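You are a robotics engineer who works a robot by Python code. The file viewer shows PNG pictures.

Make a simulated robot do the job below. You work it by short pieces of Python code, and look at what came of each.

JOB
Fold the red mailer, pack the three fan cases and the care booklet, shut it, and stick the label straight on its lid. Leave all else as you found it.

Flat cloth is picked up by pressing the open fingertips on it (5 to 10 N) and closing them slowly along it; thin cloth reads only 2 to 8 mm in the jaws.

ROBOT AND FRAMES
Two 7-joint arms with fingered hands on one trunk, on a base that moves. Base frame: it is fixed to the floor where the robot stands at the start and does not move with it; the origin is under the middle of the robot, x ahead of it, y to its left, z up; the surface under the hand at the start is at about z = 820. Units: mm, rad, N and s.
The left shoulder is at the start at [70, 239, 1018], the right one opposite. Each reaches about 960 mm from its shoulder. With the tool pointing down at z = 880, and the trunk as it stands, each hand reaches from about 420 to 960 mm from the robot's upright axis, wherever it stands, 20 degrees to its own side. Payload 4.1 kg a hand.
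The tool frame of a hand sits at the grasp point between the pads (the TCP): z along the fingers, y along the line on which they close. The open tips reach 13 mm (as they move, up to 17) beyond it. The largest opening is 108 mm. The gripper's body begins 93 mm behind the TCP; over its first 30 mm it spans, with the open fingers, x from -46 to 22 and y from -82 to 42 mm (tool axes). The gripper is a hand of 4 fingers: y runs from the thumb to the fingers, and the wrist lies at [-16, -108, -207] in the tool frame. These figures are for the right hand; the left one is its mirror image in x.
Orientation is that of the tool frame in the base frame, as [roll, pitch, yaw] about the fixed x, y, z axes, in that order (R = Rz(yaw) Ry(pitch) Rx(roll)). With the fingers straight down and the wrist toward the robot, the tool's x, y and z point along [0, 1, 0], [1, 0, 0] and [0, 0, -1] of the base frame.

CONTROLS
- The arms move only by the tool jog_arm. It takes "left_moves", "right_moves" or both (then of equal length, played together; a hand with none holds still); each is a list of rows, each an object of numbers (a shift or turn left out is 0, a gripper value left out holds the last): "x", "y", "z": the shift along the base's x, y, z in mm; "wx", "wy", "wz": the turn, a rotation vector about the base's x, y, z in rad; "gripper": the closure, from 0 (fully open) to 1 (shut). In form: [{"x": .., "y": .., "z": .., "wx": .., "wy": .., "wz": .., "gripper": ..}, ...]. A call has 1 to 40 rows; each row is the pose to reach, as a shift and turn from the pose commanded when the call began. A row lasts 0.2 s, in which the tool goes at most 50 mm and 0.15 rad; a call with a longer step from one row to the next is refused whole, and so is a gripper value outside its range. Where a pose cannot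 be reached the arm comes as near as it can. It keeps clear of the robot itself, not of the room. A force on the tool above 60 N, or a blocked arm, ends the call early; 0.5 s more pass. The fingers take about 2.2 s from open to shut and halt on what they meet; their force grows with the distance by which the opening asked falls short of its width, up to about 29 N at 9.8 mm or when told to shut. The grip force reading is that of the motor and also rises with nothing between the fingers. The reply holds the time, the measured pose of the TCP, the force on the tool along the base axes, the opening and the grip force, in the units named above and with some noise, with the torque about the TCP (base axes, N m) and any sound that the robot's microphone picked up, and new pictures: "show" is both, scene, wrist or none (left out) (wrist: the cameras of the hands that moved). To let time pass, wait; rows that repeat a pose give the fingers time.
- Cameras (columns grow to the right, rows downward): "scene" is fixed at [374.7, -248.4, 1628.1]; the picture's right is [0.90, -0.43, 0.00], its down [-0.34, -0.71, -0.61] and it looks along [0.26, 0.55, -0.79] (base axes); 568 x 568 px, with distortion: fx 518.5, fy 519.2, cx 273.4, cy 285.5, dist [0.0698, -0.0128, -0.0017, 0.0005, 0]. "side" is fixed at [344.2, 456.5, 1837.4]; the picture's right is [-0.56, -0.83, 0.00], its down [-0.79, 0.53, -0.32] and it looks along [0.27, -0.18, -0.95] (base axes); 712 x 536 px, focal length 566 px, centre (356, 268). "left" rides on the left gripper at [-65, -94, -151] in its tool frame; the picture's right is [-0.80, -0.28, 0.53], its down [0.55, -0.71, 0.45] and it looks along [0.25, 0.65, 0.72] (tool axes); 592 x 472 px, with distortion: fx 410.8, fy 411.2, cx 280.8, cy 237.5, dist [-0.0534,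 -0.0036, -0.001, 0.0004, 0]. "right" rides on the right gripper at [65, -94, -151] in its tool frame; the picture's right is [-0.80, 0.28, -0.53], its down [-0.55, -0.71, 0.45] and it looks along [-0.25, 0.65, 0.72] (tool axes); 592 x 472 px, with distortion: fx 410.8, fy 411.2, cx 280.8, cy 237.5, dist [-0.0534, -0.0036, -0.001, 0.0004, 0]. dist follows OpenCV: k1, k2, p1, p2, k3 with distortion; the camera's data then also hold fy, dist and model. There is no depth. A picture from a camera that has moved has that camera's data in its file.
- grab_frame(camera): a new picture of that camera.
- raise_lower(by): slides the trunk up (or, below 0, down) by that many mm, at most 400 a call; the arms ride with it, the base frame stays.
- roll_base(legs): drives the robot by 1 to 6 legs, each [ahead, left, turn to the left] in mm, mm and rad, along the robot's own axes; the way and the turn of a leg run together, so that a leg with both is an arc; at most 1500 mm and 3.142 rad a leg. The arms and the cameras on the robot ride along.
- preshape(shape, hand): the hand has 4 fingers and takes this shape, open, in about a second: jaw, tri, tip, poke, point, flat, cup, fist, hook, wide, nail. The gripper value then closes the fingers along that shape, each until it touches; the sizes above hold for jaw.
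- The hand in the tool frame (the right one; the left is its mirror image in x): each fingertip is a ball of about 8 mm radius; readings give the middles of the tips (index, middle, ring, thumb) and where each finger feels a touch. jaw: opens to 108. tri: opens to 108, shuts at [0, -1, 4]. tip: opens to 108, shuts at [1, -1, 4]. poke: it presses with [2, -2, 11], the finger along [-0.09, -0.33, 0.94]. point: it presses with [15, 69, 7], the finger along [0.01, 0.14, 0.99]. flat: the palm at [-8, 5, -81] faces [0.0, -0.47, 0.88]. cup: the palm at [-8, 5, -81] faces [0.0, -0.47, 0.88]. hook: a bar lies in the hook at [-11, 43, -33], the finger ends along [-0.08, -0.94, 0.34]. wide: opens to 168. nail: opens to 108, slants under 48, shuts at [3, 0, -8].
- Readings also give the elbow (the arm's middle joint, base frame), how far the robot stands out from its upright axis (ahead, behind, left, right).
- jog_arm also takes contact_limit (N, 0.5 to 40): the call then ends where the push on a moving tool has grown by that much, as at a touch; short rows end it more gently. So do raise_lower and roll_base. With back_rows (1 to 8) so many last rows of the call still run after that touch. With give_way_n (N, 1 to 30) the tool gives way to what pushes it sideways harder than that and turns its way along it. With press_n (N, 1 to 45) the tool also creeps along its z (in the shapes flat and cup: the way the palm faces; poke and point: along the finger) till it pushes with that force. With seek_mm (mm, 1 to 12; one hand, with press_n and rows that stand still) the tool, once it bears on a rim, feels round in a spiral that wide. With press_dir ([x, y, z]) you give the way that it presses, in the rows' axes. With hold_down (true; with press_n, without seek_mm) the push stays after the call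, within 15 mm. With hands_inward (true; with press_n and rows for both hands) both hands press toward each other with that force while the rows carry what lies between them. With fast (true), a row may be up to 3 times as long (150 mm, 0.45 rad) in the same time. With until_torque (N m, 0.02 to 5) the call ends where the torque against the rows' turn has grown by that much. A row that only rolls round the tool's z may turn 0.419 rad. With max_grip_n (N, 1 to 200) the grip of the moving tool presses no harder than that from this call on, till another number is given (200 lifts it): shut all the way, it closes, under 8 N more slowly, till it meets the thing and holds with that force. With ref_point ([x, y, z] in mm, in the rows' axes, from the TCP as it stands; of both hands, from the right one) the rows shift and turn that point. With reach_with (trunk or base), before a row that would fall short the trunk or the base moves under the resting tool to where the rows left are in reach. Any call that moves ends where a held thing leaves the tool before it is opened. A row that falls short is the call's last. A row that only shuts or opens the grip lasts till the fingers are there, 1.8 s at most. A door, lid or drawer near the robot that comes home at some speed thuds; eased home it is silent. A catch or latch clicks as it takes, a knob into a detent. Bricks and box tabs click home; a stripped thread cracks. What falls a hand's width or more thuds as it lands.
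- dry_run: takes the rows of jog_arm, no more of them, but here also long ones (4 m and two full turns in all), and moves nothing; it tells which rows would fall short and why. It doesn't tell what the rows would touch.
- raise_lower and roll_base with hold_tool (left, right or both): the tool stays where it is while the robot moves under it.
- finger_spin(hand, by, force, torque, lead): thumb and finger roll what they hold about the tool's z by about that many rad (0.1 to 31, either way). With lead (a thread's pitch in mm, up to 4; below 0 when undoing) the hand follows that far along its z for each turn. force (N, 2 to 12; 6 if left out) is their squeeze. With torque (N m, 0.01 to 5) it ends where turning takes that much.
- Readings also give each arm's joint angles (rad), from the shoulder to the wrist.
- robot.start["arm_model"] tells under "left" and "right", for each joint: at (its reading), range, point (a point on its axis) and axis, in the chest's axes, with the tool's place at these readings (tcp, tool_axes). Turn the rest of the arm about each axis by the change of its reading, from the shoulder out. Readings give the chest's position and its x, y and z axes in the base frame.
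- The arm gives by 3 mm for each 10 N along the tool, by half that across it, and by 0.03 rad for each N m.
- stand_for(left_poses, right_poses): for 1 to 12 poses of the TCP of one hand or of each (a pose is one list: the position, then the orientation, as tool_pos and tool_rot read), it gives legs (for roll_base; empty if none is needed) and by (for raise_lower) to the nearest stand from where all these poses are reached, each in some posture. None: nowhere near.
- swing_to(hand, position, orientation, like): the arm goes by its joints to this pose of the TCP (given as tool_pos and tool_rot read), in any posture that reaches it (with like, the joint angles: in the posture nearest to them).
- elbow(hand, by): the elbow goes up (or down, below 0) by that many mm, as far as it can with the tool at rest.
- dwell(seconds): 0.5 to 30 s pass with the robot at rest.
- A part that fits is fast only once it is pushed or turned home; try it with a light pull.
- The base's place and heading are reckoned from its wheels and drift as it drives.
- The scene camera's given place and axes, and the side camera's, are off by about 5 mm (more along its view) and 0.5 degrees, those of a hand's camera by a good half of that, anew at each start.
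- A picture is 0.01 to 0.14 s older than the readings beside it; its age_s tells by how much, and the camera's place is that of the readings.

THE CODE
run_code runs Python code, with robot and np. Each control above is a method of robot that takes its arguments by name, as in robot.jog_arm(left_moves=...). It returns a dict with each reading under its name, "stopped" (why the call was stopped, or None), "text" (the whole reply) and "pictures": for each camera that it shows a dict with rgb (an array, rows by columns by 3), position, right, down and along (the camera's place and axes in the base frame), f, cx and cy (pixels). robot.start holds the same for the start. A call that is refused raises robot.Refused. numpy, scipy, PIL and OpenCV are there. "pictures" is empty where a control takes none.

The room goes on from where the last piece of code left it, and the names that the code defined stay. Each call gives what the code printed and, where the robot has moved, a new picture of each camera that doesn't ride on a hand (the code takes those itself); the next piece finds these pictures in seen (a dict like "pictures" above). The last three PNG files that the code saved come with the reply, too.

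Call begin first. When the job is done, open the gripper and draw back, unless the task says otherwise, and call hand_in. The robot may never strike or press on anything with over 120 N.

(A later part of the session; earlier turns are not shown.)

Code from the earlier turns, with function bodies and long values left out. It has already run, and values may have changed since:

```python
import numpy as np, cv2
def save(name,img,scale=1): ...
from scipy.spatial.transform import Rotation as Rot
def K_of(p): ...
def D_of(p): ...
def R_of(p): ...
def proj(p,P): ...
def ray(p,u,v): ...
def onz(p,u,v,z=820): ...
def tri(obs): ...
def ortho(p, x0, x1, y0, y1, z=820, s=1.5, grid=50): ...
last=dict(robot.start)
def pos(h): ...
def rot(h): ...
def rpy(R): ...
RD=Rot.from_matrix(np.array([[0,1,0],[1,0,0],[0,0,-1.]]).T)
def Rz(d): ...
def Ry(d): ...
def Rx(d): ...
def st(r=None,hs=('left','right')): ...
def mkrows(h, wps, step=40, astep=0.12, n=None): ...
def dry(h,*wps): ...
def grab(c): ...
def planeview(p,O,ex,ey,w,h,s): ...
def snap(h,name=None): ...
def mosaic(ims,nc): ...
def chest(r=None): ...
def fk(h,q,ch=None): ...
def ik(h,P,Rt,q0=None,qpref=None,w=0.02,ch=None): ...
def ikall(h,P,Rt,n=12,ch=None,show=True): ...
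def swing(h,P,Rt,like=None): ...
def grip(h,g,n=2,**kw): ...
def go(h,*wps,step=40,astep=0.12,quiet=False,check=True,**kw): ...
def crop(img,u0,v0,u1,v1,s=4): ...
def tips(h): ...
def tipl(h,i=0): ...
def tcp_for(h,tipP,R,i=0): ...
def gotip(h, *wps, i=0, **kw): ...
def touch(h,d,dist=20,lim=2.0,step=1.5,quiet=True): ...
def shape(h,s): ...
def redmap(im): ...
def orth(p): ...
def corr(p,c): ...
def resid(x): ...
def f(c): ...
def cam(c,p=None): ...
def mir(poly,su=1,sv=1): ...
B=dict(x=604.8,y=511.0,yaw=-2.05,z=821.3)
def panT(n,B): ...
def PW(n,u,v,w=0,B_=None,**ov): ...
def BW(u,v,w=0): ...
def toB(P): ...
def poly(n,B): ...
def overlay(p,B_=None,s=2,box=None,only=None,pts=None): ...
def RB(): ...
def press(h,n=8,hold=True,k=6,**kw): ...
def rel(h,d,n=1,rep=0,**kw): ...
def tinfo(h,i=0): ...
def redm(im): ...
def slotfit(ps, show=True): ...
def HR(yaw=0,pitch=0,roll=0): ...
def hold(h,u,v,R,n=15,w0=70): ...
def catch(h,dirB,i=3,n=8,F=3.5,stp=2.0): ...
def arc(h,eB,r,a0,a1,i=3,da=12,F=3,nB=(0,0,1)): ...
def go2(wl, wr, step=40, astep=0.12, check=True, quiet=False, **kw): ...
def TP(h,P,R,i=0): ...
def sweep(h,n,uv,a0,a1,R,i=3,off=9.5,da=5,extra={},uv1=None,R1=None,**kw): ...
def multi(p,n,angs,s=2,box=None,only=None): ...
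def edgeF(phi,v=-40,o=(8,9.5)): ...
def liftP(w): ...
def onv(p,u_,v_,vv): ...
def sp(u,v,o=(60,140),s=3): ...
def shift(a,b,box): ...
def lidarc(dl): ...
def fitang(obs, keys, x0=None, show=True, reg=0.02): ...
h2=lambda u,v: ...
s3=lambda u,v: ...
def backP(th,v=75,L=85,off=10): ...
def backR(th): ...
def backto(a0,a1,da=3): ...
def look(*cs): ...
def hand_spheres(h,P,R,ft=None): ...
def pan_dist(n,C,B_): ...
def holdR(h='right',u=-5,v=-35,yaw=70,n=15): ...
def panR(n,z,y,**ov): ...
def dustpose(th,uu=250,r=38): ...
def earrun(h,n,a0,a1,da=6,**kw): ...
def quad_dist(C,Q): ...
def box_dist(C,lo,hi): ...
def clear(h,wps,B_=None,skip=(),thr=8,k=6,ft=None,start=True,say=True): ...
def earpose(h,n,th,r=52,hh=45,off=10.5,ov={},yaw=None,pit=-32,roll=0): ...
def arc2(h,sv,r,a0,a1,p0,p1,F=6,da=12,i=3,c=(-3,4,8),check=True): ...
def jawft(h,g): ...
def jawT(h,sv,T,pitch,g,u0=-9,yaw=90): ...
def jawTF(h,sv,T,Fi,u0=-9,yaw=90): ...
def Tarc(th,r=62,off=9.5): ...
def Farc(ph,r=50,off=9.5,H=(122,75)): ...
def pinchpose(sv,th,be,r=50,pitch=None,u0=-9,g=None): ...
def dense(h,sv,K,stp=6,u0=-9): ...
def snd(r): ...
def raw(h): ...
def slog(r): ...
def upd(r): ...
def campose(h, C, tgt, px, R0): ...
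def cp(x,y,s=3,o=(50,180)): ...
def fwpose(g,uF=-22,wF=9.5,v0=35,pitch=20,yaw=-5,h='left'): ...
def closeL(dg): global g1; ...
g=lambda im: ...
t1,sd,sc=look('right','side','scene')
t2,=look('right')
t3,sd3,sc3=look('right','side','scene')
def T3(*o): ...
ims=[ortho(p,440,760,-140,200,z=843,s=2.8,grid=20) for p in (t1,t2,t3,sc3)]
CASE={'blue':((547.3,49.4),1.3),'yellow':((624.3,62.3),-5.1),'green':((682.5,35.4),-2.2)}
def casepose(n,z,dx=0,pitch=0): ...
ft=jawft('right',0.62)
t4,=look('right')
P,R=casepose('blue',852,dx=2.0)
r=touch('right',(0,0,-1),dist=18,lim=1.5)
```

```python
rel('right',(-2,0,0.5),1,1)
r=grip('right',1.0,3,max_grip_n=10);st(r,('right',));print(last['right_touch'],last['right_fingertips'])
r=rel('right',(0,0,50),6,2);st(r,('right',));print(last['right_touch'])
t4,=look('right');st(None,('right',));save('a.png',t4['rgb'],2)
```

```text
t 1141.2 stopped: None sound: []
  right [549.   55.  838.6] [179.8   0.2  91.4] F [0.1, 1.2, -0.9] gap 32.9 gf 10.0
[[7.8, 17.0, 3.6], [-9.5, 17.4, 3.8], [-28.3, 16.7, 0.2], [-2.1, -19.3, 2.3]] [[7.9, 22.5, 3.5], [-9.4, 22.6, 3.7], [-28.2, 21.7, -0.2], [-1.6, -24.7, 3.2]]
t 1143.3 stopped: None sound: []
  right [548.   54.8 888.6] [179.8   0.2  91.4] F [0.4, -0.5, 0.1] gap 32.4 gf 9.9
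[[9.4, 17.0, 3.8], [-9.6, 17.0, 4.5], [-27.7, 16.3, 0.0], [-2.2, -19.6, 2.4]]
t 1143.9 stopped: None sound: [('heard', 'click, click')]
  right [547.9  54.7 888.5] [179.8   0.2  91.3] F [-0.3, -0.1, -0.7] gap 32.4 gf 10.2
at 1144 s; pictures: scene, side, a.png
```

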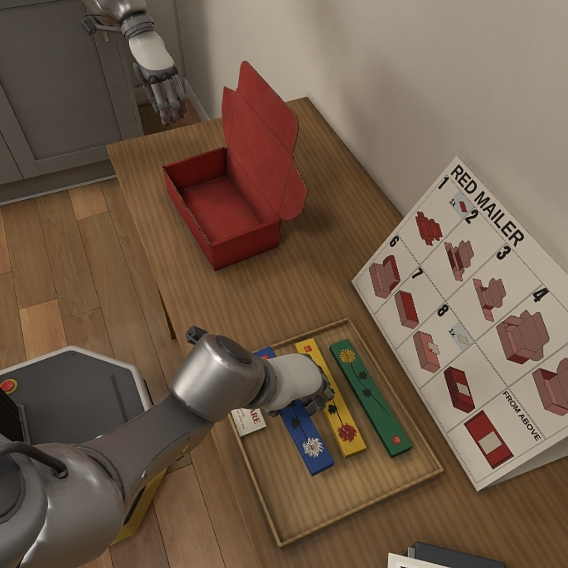

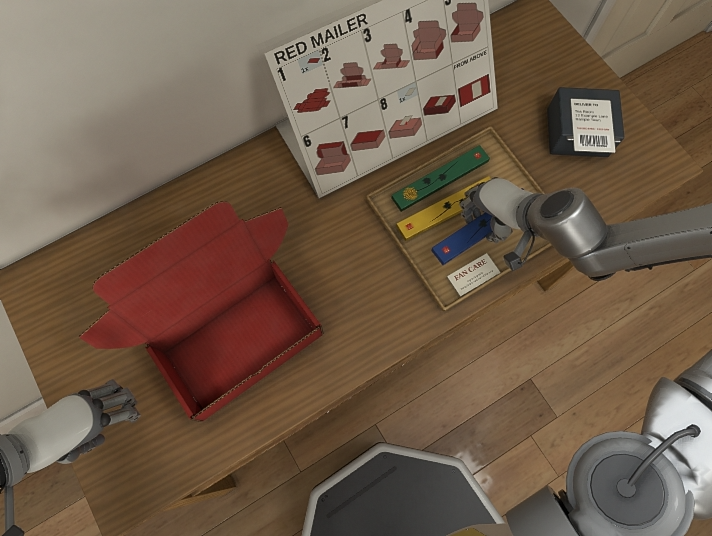

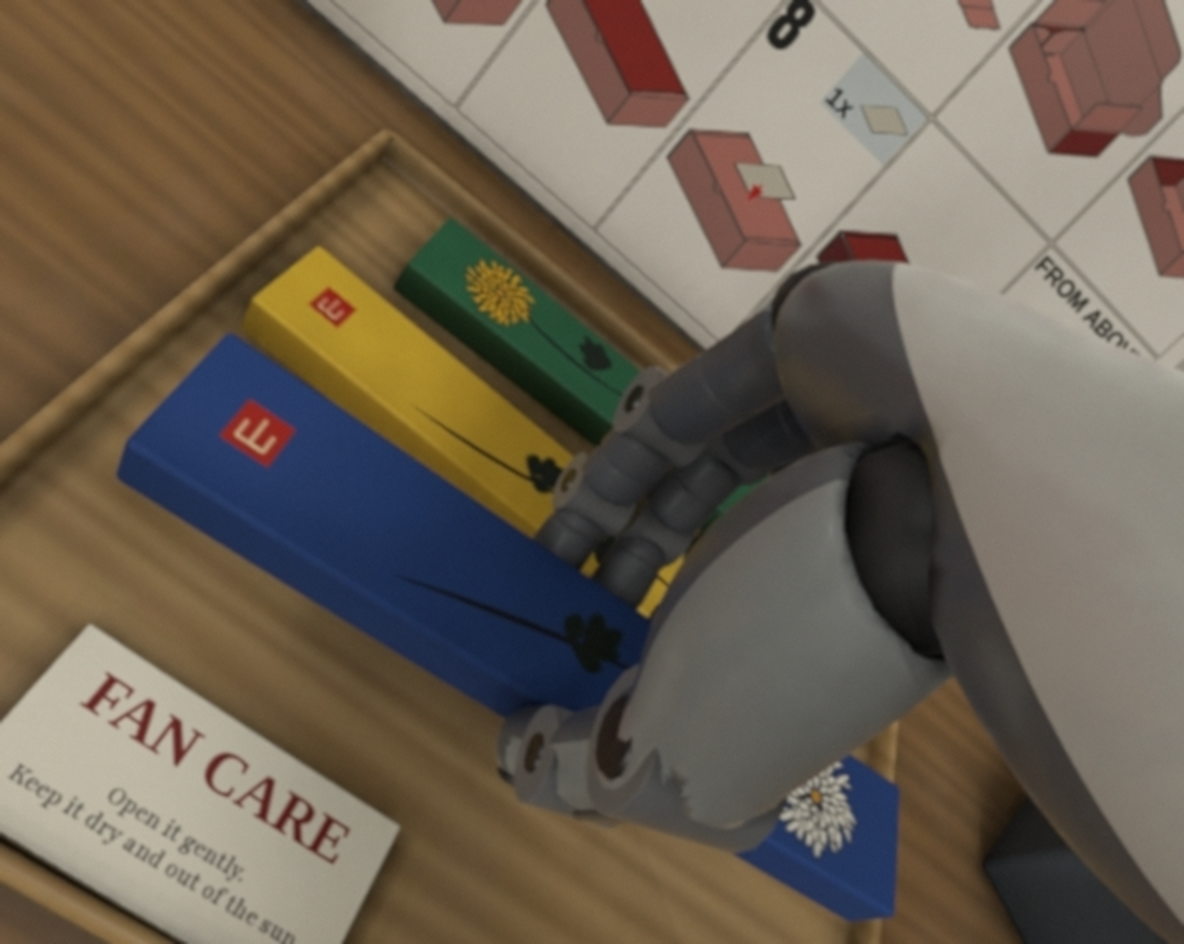

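```python
last.pop('heard',None)
def intool(p,px,z,s=2):
    X=onz(p,(px[0]+.5)/s-.5,(px[1]+.5)/s-.5,z);return rot('right').inv().apply(X-pos('right')).round(1)
for px in[(232,334),(127,441),(899,791),(893,913)]: print(intool(t4,px,893))
wp=[((548,60,960),RD),(BW(-30,-250,150),HR()),(BW(-20,6,150),HR())]
clear('right',wp)
go('right',*wp,step=30);print(last['right_joint angles'],last['right_elbow'])
b1,sd,sc=look('right','side','scene')
save('a.png',g(overlay(b1,s=3)))
```

```text
[96.6 17.2 -4.8]
[ 97.6 -16.9  -5. ]
[-106.4   12.5   -4. ]
[-105.6  -19.9   -4.1]
clear right {}
t 1149.2 stopped: None sound: []
  right [602.3 533.2 970.8] [-179.9   -0.3   92.9] F [0.7, 0.8, -0.3] gap 31.0 gf 9.9
[1.679, 0.593, -1.826, 2.26, 0.768, -1.372, 2.178] [544.7, 198.3, 1315.6]
at 1150 s; pictures: scene, side, a.png
```

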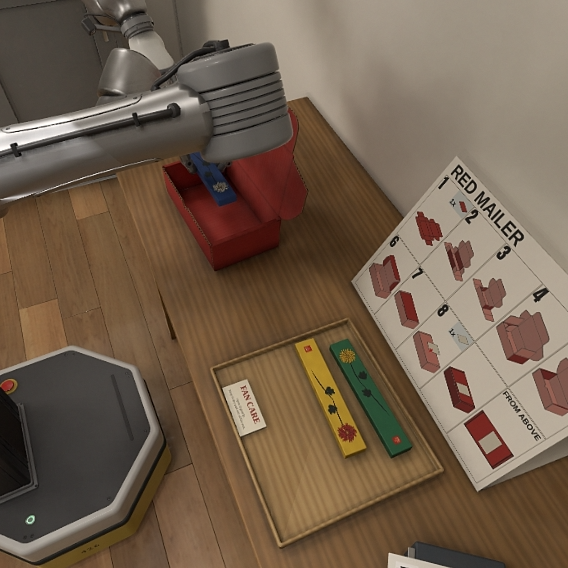

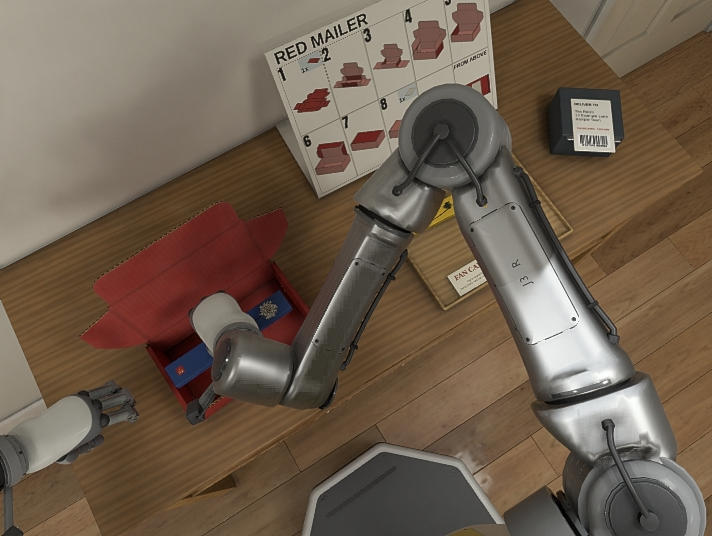

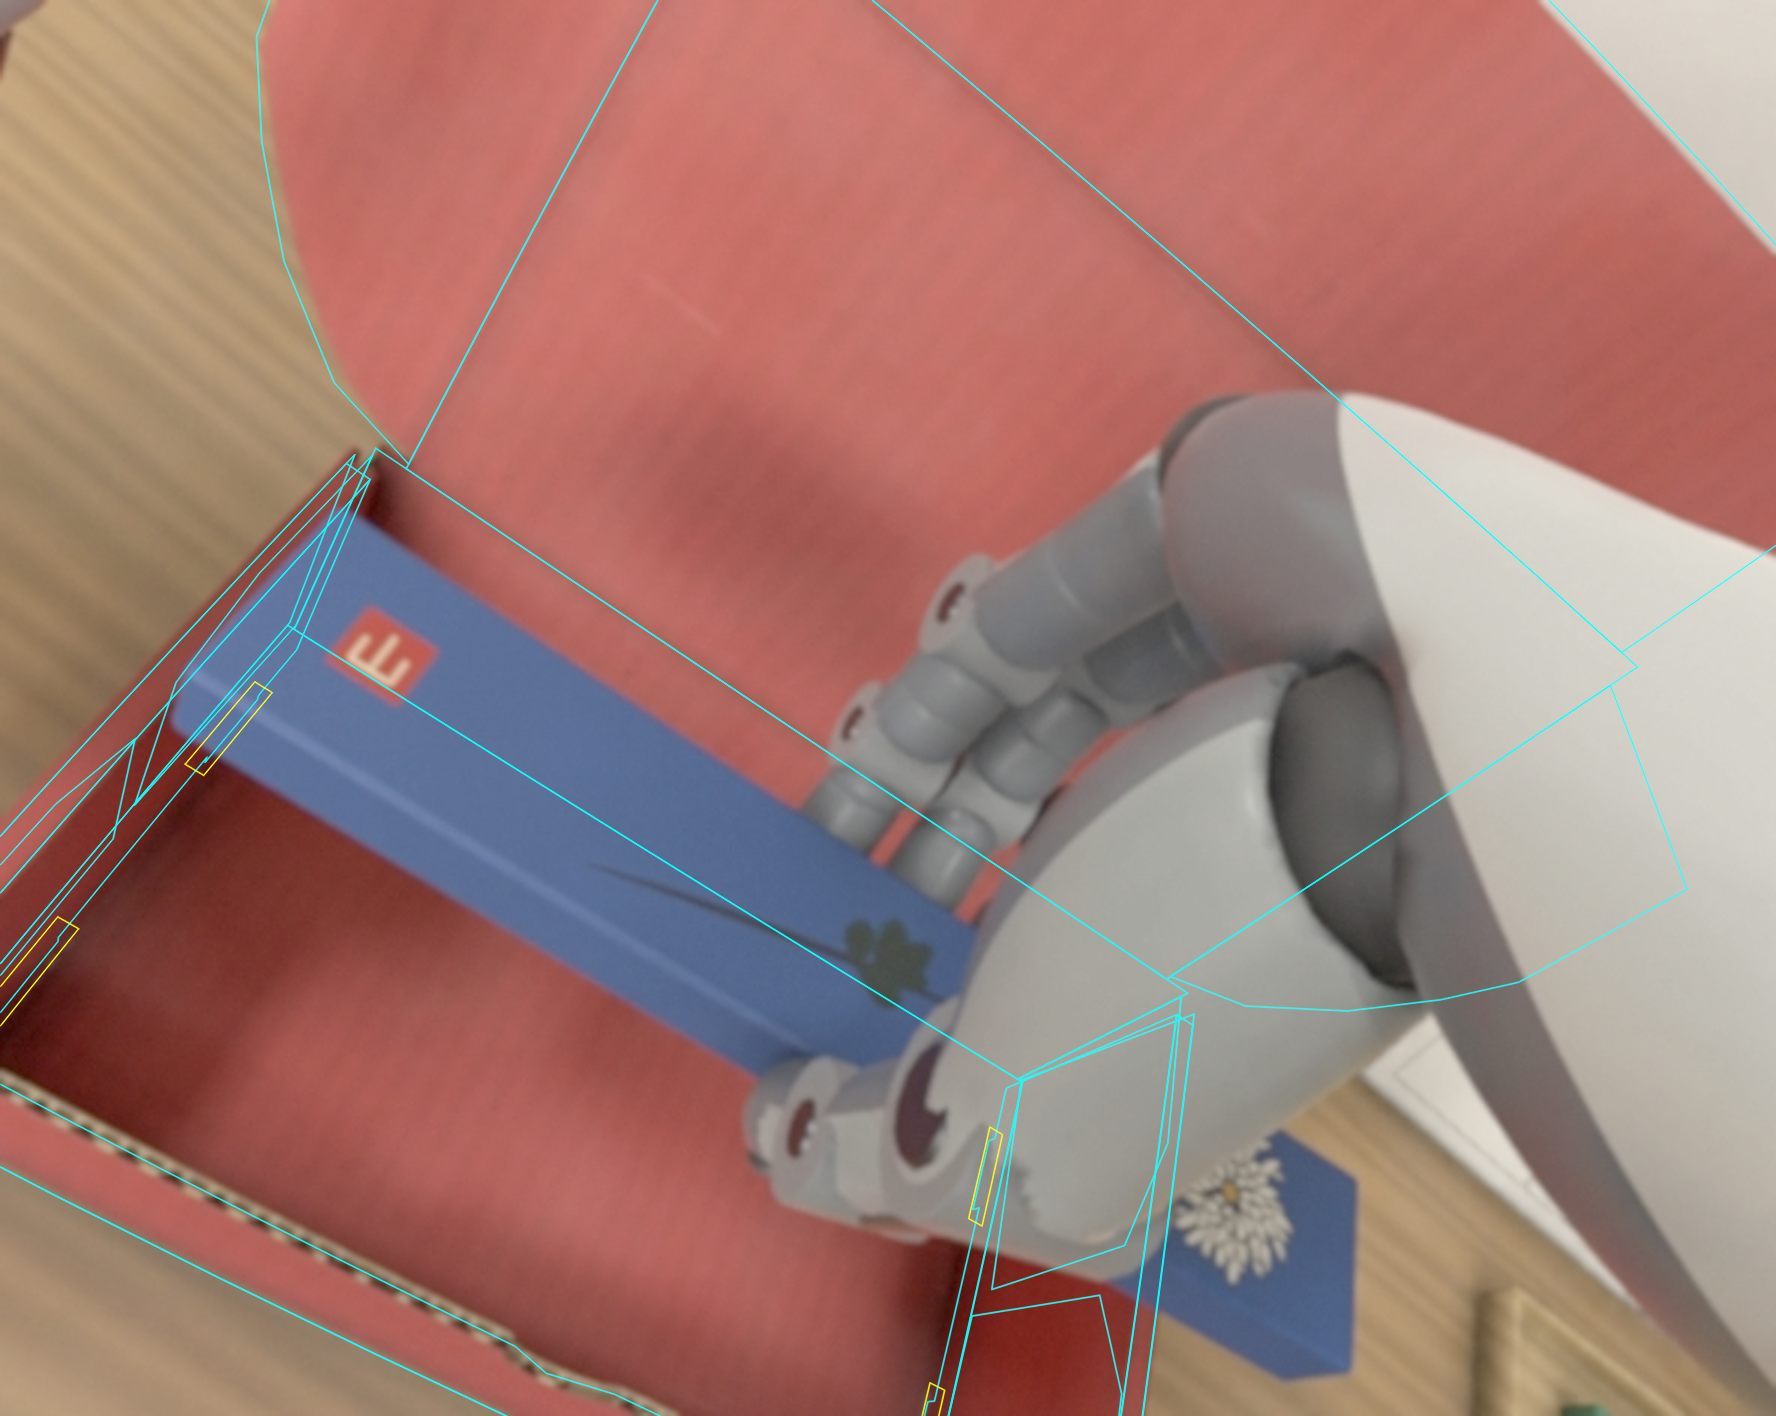

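```python
print(last['right_touch'],last['right_fingertips'])
wp=[(BW(-5,4.5,120),HR(1)),(BW(4,4.5,80),HR(1)),(BW(6,4.5,30),HR(1))]
clear('right',wp,thr=10)
go('right',*wp,step=15)
r=touch('right',(0,0,-1),dist=20,lim=1.5);st(r,('right',));print(toB(pos('right')).round(1),last['right_touch'])
b1,=look('right');st(None,('right',))
save('a.png',g(overlay(b1,s=3)))
```

```text
[[8.5, 17.5, 4.3], [-8.7, 17.2, 3.9], [-26.5, 16.4, 0.7], [-1.5, -18.9, 3.6]] [[9.5, 22.0, 4.9], [-9.3, 23.8, 4.5], [-26.8, 21.5, 1.1], [-1.6, -24.7, 3.2]]
clear right {'back': (9.2, 'f1', 3.0)}
t 1152.3 stopped: None sound: []
  right [624.1 530.6 851.2] [-179.9    0.3   93.7] F [-0.5, 0.4, -0.5] gap 31.0 gf 10.2
t 1155.4 stopped: stopped in row 13 (right hand): the force on the tool changed by as much as was asked; the commanded pose now lies on the row's line, as far along as the tool got sound: []
  right [627.9 529.2 836.2] [-180.     0.2   93.7] F [-0.6, 0.1, 0.8] gap 31.8 gf 9.8
[ 6.5  1.9 14.9] [[8.9, 16.8, 5.2], [-9.4, 17.1, 4.3], [-27.0, 16.4, -0.2], [-1.7, -18.7, 2.7]]
t 1156.0 stopped: None sound: []
  right [628.1 529.1 836.2] [-180.     0.2   93.7] F [-0.2, 1.3, -0.2] gap 31.8 gf 10.2
at 1156 s; pictures: scene, side, a.png
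```

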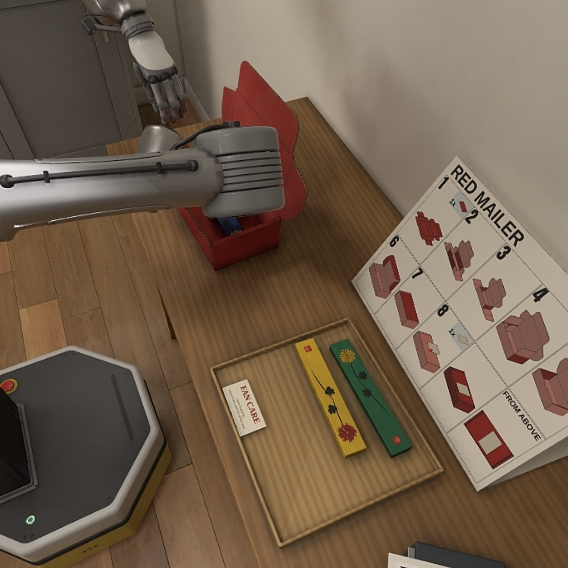

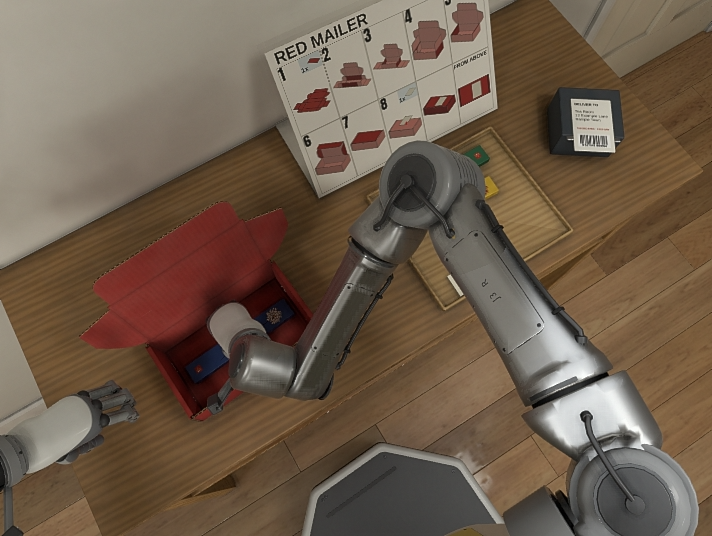

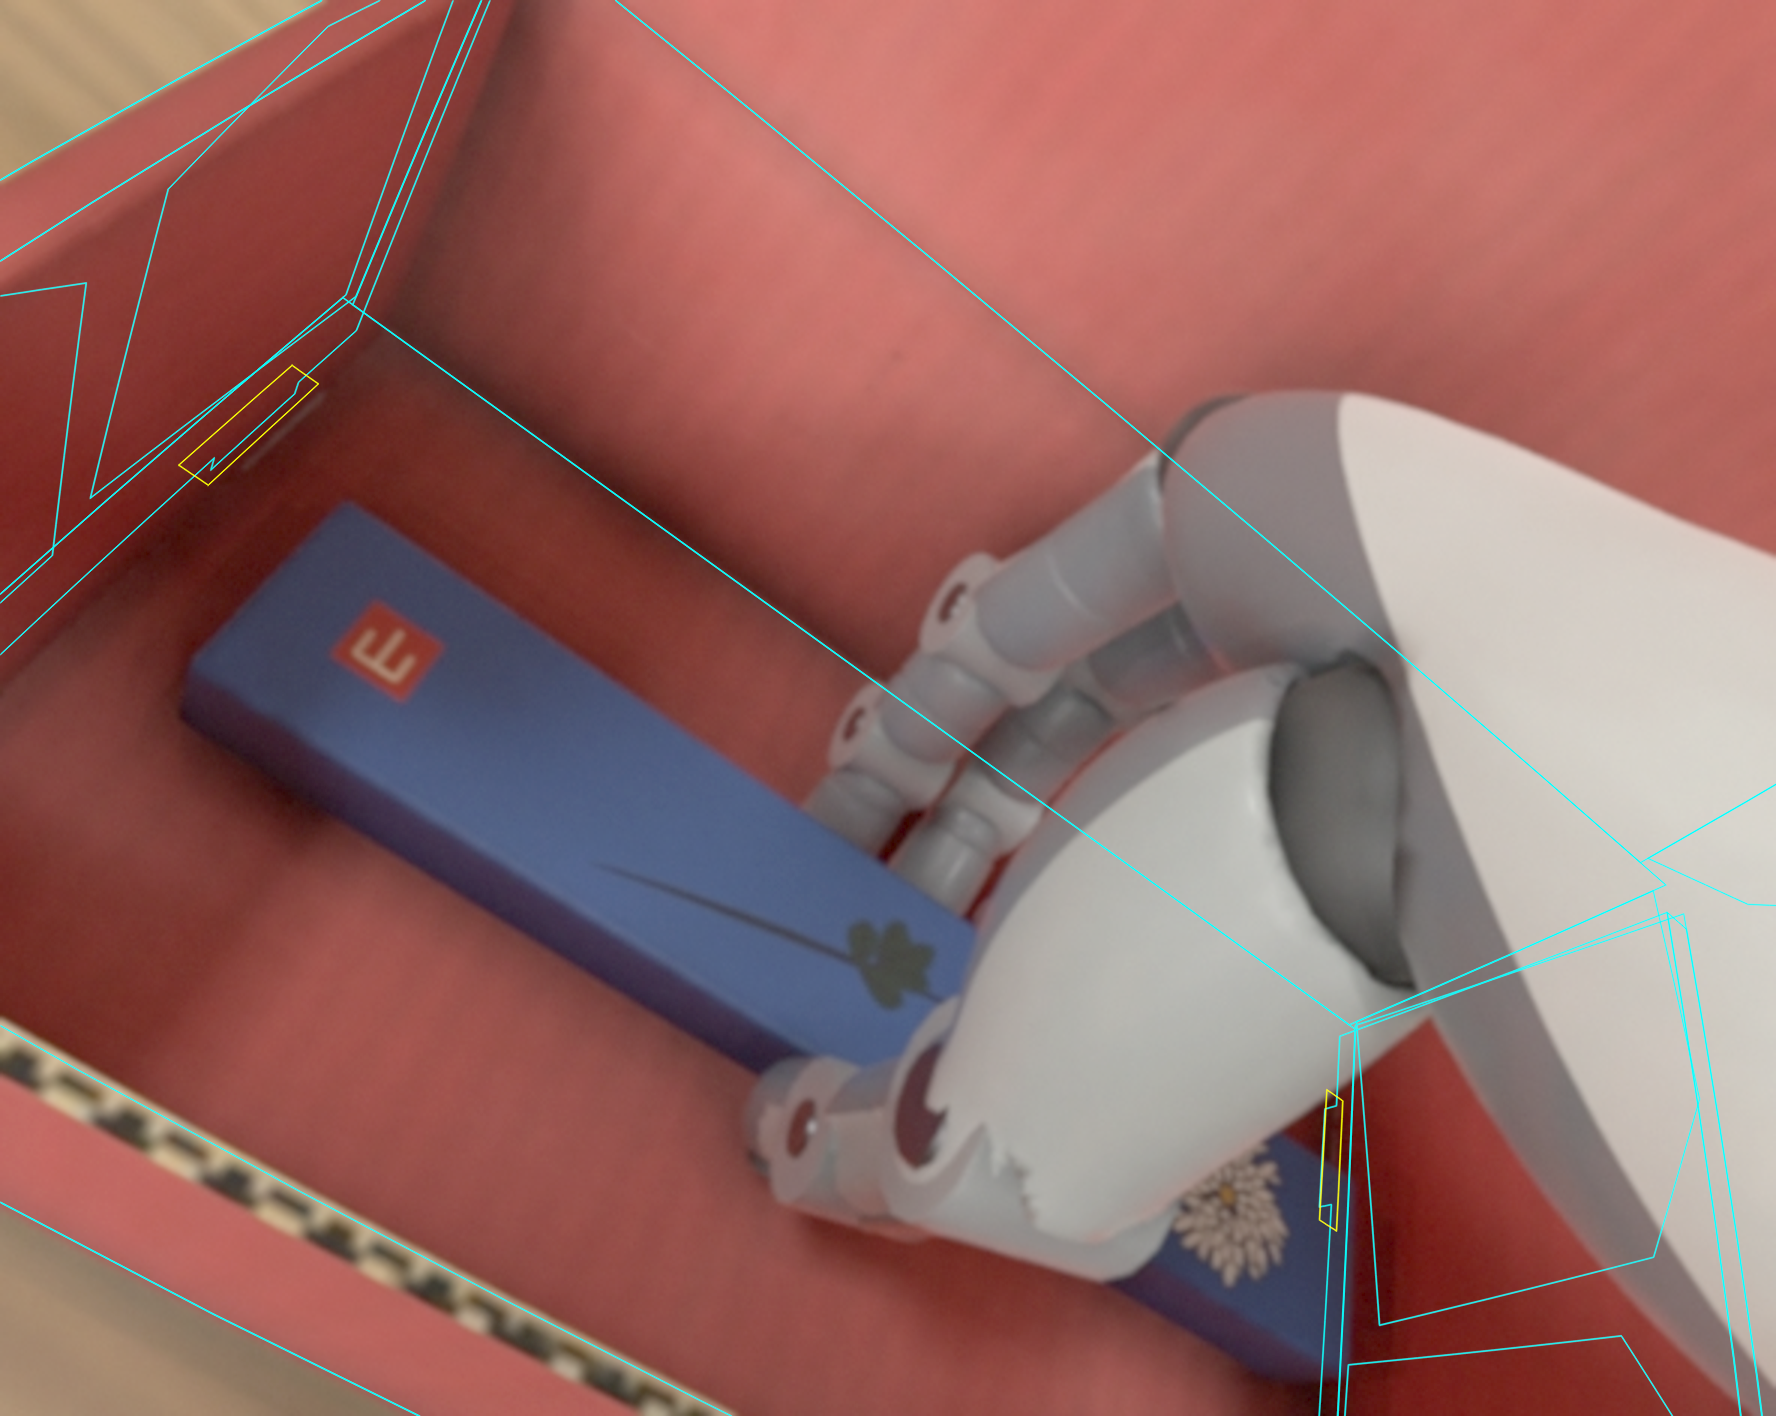

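```python
def inB(p,px,w,s=3): return toB(onz(p,(px[0]+.5)/s-.5,(px[1]+.5)/s-.5,B['z']+w)).round(1)
for n,px,w in[('caseLB',(347,499),19.5),('caseLF',(192,660),19.5),('caseRB',(1352,1178),19.5),('caseRF',(1348,1365),19.5),('wallL foot',(0,695),1.5),('wallL foot',(370,345),1.5),('back foot',(560,440),1.5),('back foot',(860,655),1.5),('front top',(20,1050),73),('front top',(600,1385),73),('rimL in',(0,285),75.5),('rimL in',(440,20),75.5),('rimL out',(0,180),75.5)]: print(n,inB(b1,px,w))
```

```text
caseLB [20.7 99.3 19.5]
caseLF [-13.3  99.5  19.5]
caseRB [  21.1 -105.4   19.5]
caseRF [ -11.8 -106.5   19.5]
wallL foot [-22.5 117.7   1.5]
wallL foot [ 64.6 118.    1.5]
back foot [72.9 83.5  1.5]
back foot [73.5 14.8  1.5]
front top [-72.2  79.5  73. ]
front top [-73.6  34.1  73. ]
rimL in [-24.4 118.9  75.5]
rimL in [ 43.9 117.7  75.5]
rimL out [-15.2 126.5  75.5]
at 1156 s; pictures: none, as the robot has not moved
```

```python
B.update(x=622.5,y=525)
r=grip('right',0.62,3);r=rel('right',(-1,0,30),4,1);st(r,('right',))
r=grip('right',0.93,3);print(last['right_fingertips'])
ft=np.array(last['right_fingertips'])
for u,pt,w in[(-42,0,15),(-38,0,15),(-42,10,15),(-36,-5,15),(10,0,15),(18,0,15),(18,-15,15),(18,-25,15)]:
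    print(u,pt,end=' ');clear('right',[(BW(u,10,w),HR(0,pt))],ft=ft,start=False,skip=('floor',),thr=12)
C,r_,nm=hand_spheres('right',np.zeros(3),Rot.identity());print([(n,c.round()) for n,c in zip(nm,C) if n in('f0','tip0','th','tip3')])
b1,sd=look('right','side');save('a.png',g(b1['rgb']),2)
```

```text
t 1158.7 stopped: None sound: []
  right [625.7 528.9 866. ] [-180.     0.2   93.7] F [-0.1, 0.2, -0.2] gap 40.9 gf 0.1
[[7.5, 10.7, 3.8], [-8.8, 11.0, 4.3], [-27.2, 12.6, -0.2], [0.2, -11.0, 2.7]]
-42 0 clear right {'front': (-13.1, 'th', 0.0), 'table': (4.0, 'tip1', 0.0)}
-38 0 clear right {'front': (-9.9, 'th', 1.0), 'table': (4.0, 'tip1', 0.0)}
-42 10 clear right {'front': (-4.4, 'th', 1.0), 'table': (2.2, 'tip1', 1.0)}
-36 -5 clear right {'front': (-12.3, 'th', 1.0), 'table': (4.7, 'tip3', 1.0)}
10 0 clear right {'back': (10.1, 'f2', 0.0), 'table': (4.0, 'tip1', 0.0)}
18 0 clear right {'back': (2.2, 'f2', 1.0), 'lid': (10.9, 'f2', 0.0), 'table': (4.0, 'tip1', 0.0)}
18 -15 clear right {'back': (11.8, 'f2', 1.0), 'table': (2.8, 'tip3', 0.0)}
18 -25 clear right {'front': (11.2, 'th', 1.0), 'table': (1.2, 'tip3', 0.0)}
[('f0', array([  9.,  36., -80.])), ('f0', array([  9.,  38., -62.])), ('f0', array([  8.,  40., -45.])), ('f0', array([  8.,  42., -27.])), ('f0', array([  8.,  31., -17.])), ('f0', array([ 8., 21., -7.])), ('tip0', array([ 8., 11.,  4.])), ('th', array([   5.,  -28., -112.])), ('th', array([  4., -29., -92.])), ('th', array([  3., -29., -72.])), ('th', array([  3., -30., -52.])), ('th', array([  2., -24., -34.])), ('th', array([  1., -17., -16.])), ('tip3', array([  0., -11.,   3.]))]
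at 1161 s; pictures: scene, side, a.png
```

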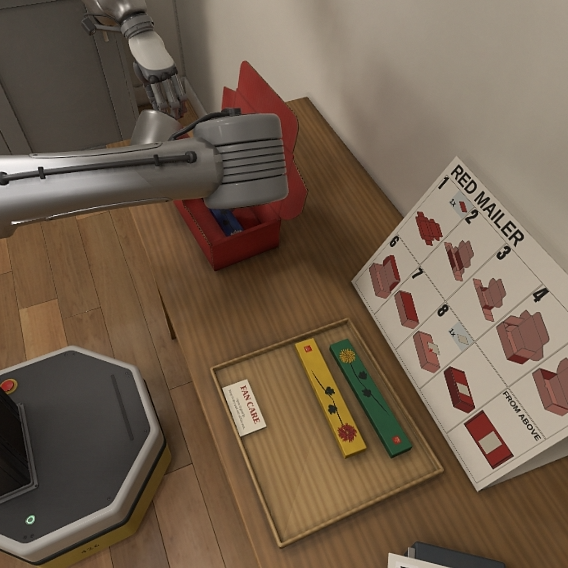

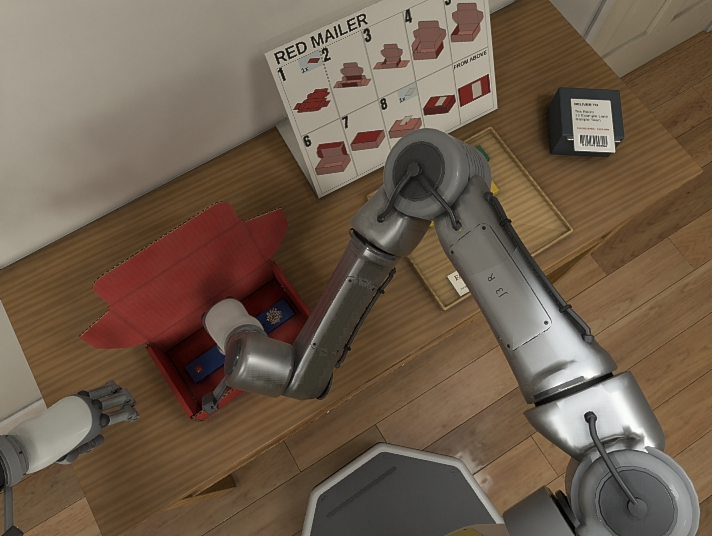

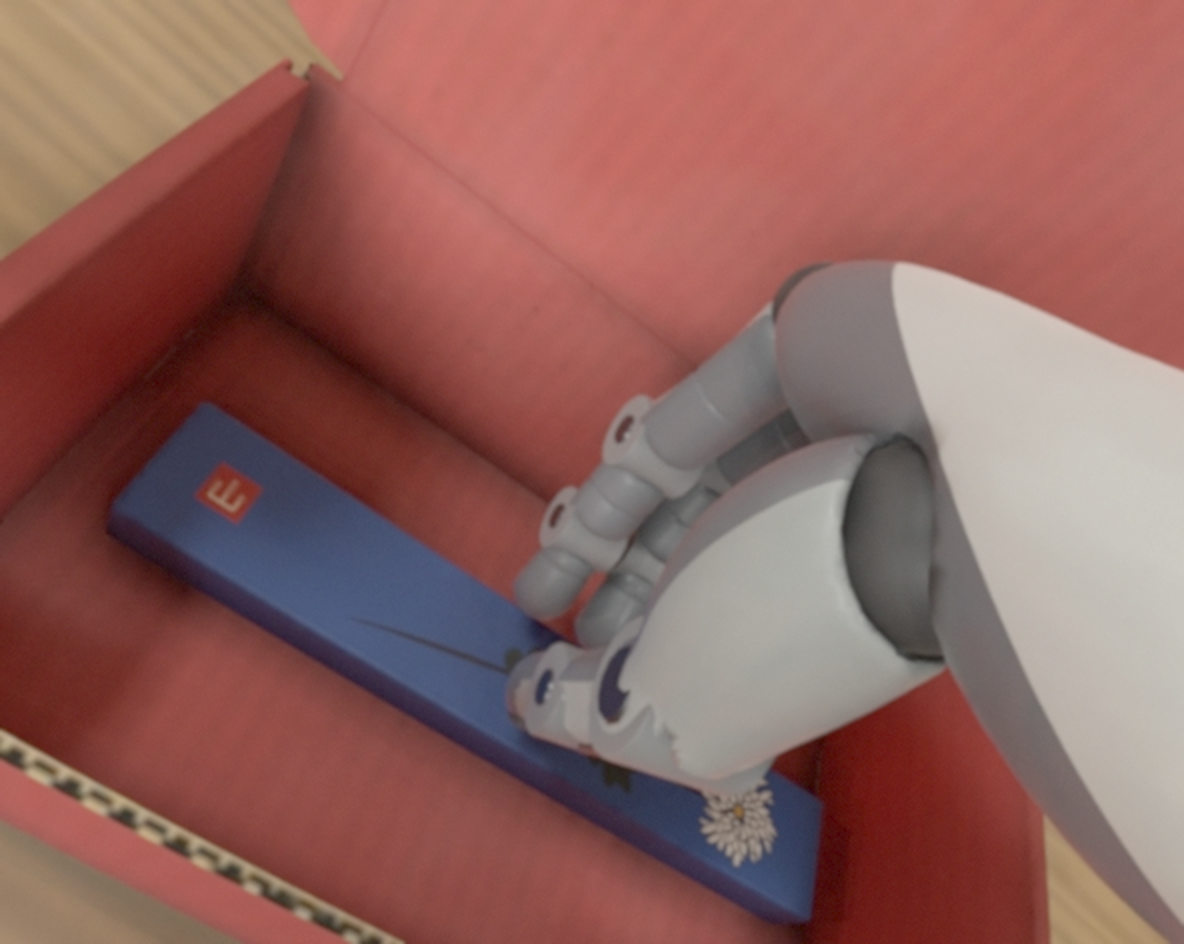

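```python
r=grip('right',0.8,2);ft=np.array(last['right_fingertips']);print(ft)
Rp=HR(0,-22)
def at(tip,i,R,ft): return np.array(tip)-R.apply(ft[i])
p0=at(BW(-22,-1,17.5),3,Rp,ft);p1=at(BW(3,-1,17.5),3,Rp,ft)
print(toB(p0),toB(p1),toB(p0+Rp.apply(ft[0])))
wp=[(p0+[4,0,20],Rp),(p0+[0,0,12],Rp),(p0,Rp),(p1,Rp)]
clear('right',wp,skip=('floor',),thr=12)
dry('right',*wp)
```

```text
[[  8.5  17.9   3.6]
 [ -9.8  18.9   3.9]
 [-27.4  19.    0.5]
 [ -1.3 -18.5   2.7]]
[-5.85853649  0.3        26.93361839] [19.14146351  0.3        26.93361839] [12.08663824  8.8        30.30121453]
clear right {'front': (-0.7, 'th', 3.0), 'table': (10.8, 'tip3', 4.0)}
every row is in reach
right fingertips at the last pose, as now bent (base frame): [[659.0, 537.0, 852.0], [661.0, 518.0, 852.0], [660.0, 501.0, 856.0], [625.0, 525.0, 839.0]]
at 1162 s; pictures: scene, side
```

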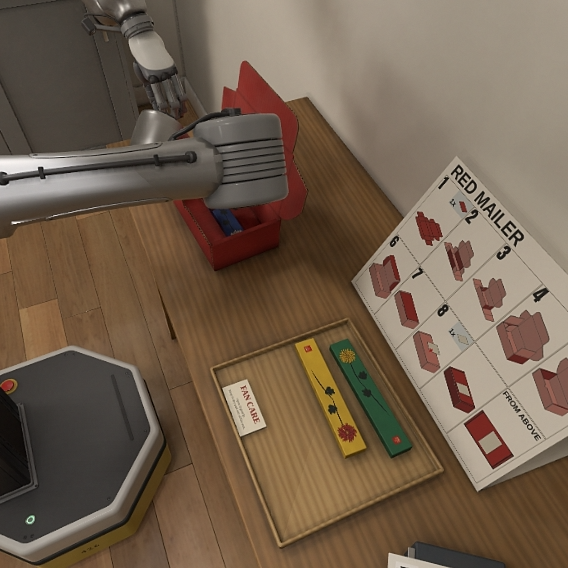

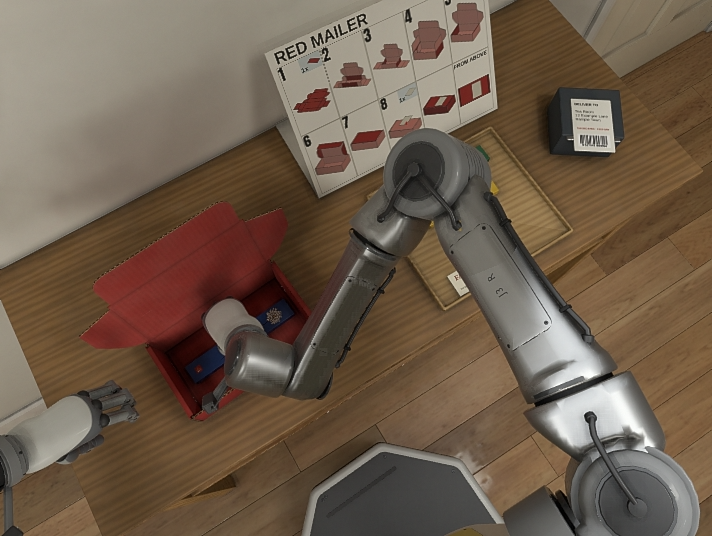

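```python
r=grip('right',0.7,2);ft=np.array(last['right_fingertips']);print(ft)
Rp=HR(0,-15)
p0=at(BW(-22,-1,18.5),3,Rp,ft);p1=at(BW(-2,-1,18.5),3,Rp,ft)
print(toB(p0),toB(p1),toB(p0+Rp.apply(ft[0])))
wp=[(p0+[2,0,20],Rp),(p0+[0,0,12],Rp),(p0,Rp),(p1,Rp)]
c=clear('right',wp,skip=('floor',),thr=12)
if min(v[0] for v in c.values())>2:
    go('right',*wp[:2],step=10)
    r=go('right',*wp[2:],step=2,contact_limit=2.0);print(toB(tips('right')).round(1),last['right_touch'])
    b1,sd=look('right','side');save('a.png',g(overlay(b1,s=3)))
```

```text
[[  8.7  23.3   4.9]
 [ -9.9  23.    4.4]
 [-26.8  24.    0.5]
 [ -1.7 -24.4   2.9]]
[ 0.81801493  0.7        27.6163696 ] [20.81801493  0.7        27.6163696 ] [24.5923     9.4       28.9138168]
clear right {'back': (3.5, 'f2', 4.0), 'lid': (4.3, 'f2', 4.0), 'front': (9.6, 'th', 3.0), 'table': (11.8, 'tip3', 4.0)}
t 1164.2 stopped: None sound: []
  right [623.9 526.4 862.3] [165.1   0.1  92.8] F [-0.1, 0.3, -0.6] gap 29.0 gf 0.1
t 1168.1 stopped: None sound: []
  right [642.9 527.1 847.1] [165.2   0.1  92.8] F [-0.3, 1.0, 0.4] gap 29.2 gf 0.0
[[ 44.3   9.8  27. ]
 [ 43.8  -8.8  27.4]
 [ 43.8 -25.7  31.5]
 [ -2.4  -0.6  16.8]] None
at 1169 s; pictures: scene, side, a.png
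```

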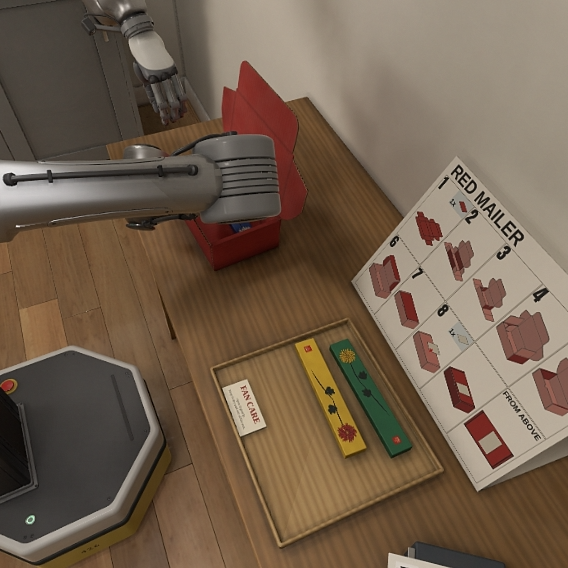

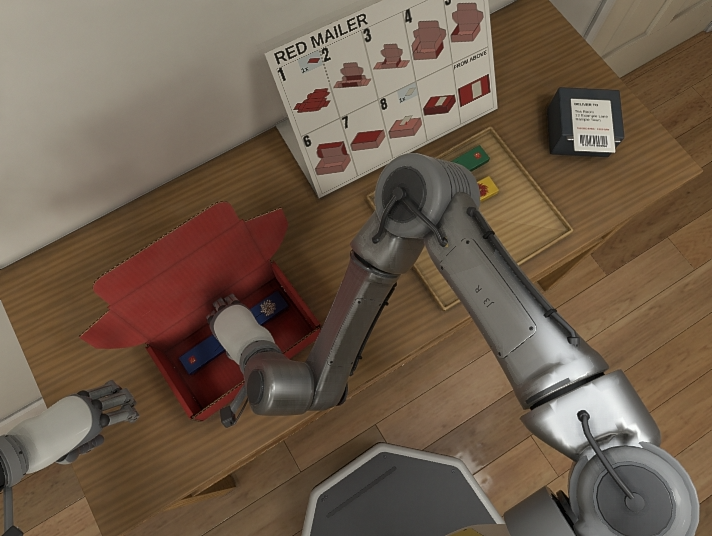

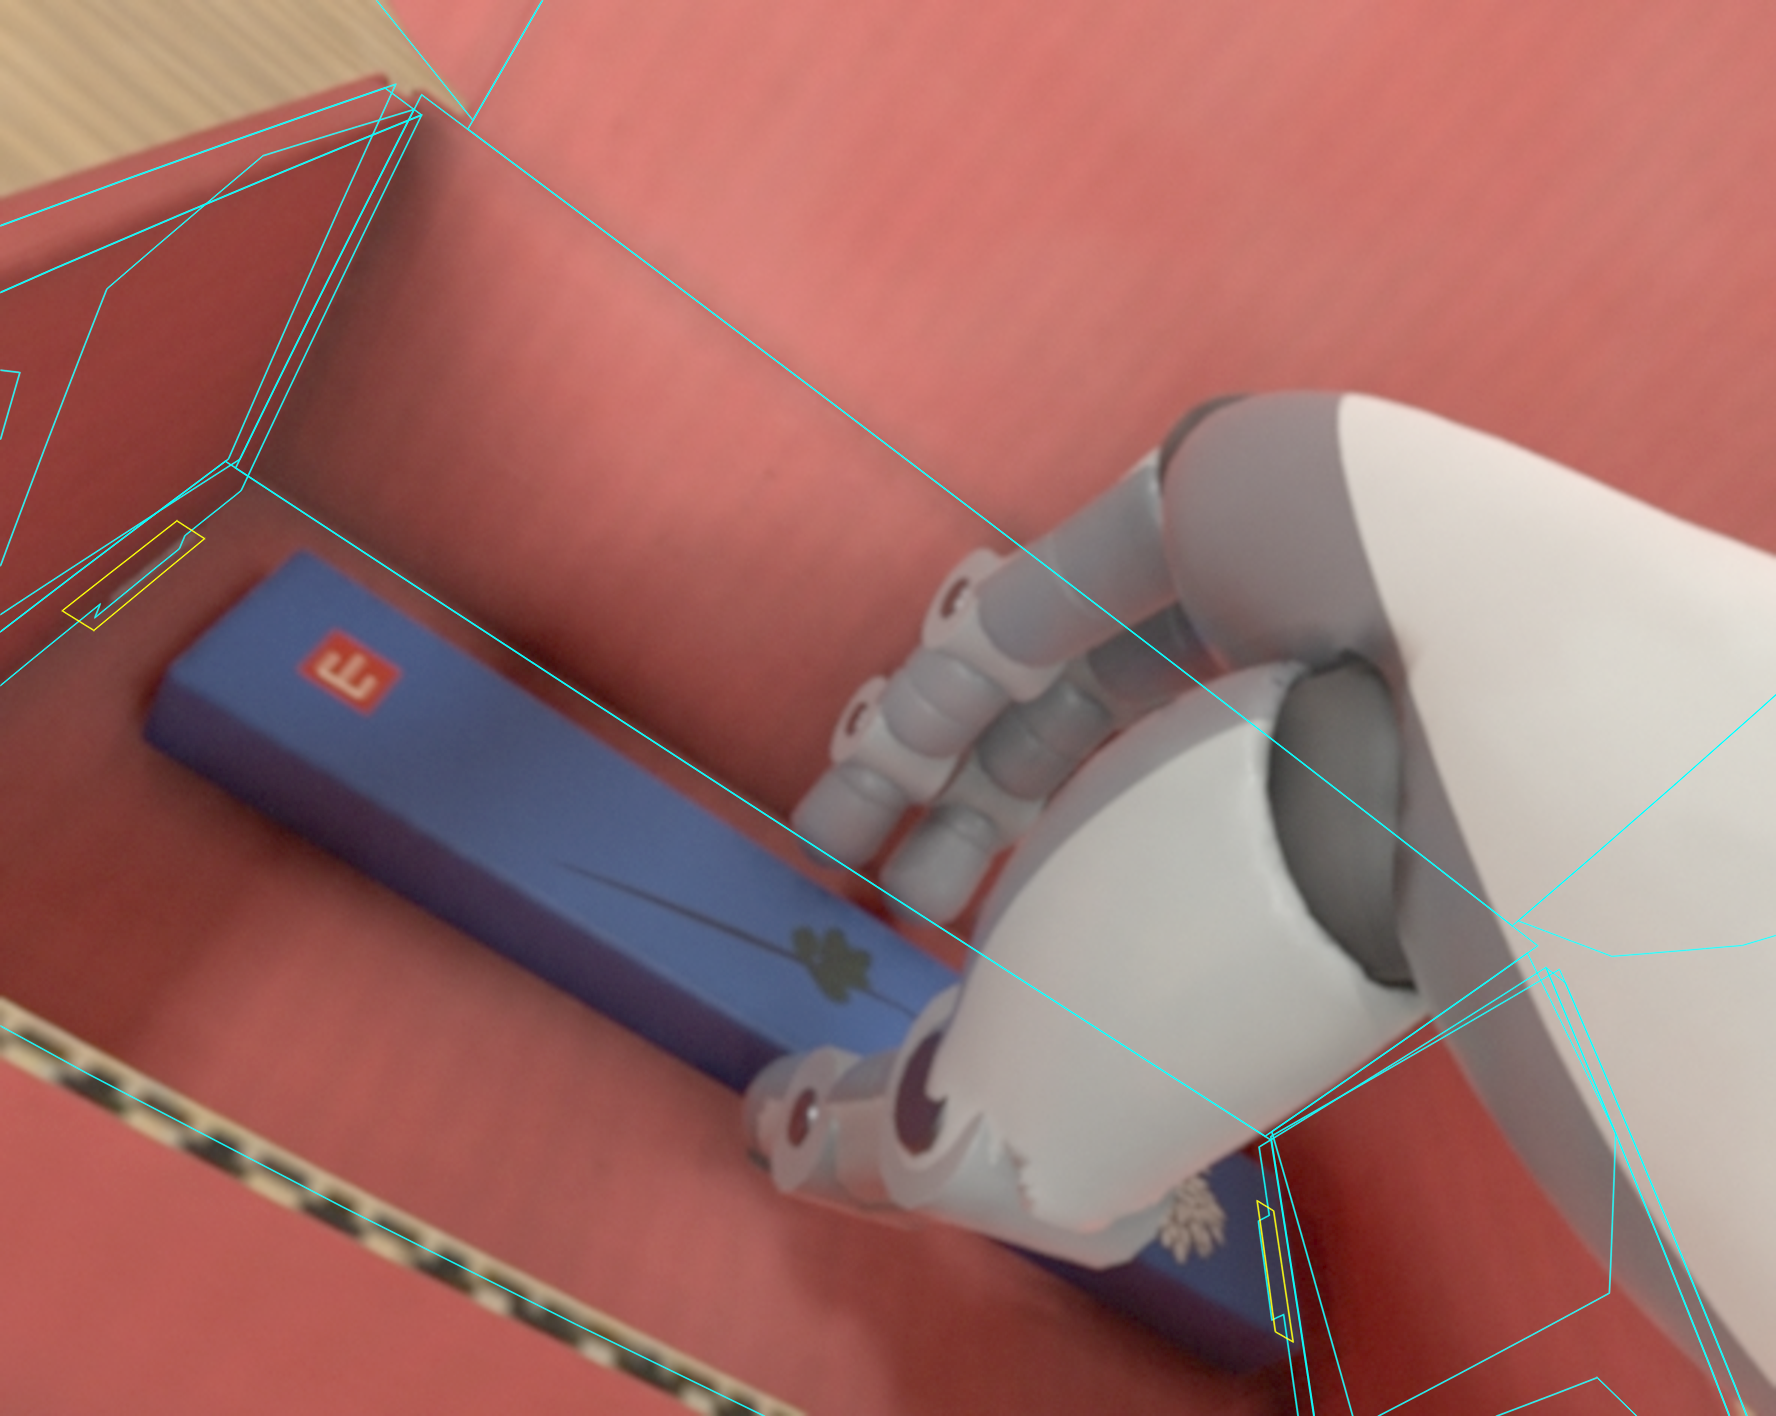

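```python
go('right',(BW(5,5,42),HR(0,-8),0.8),(BW(-15,9,38),HR(0,0),0.98),(BW(-24,9,34),HR(0,0),0.98),step=10,quiet=True)
grip('right',0.98,2);ft=np.array(last['right_fingertips']);print(ft)
wp=[(BW(-24,9,17),HR(0,0)),(BW(-10,9,17),HR(0,-6)),(BW(10,9,17),HR(0,-15))]
c=clear('right',wp,skip=('floor',),thr=12)
r=go('right',*wp,step=2.5,astep=0.03,contact_limit=2.0);print(toB(tips('right')).round(1),last['right_touch'])
b1,sd=look('right','side');save('a.png',g(overlay(b1,s=3)))
```

```text
[[  7.9   9.    4.3]
 [-10.4   8.7   3.9]
 [-27.1  10.1   0.1]
 [  1.4 -10.1   3.5]]
clear right {'front': (7.3, 'th', 1.0), 'table': (4.3, 'tip3', 3.0)}
t 1173.5 stopped: stopped in row 10 (right hand): the force on the tool changed by as much as was asked; the commanded pose now lies on the row's line, as far along as the tool got sound: []
  right [599.6 533.1 838.4] [179.    0.3  92.8] F [0.0, -0.7, -0.4] gap 2.9 gf 0.1
[[-13.4  17.1  12.9]
 [-13.7  -1.2  13.4]
 [-12.4 -17.9  17.3]
 [-32.5  10.6  13.4]] None
at 1174 s; pictures: scene, side, a.png
```

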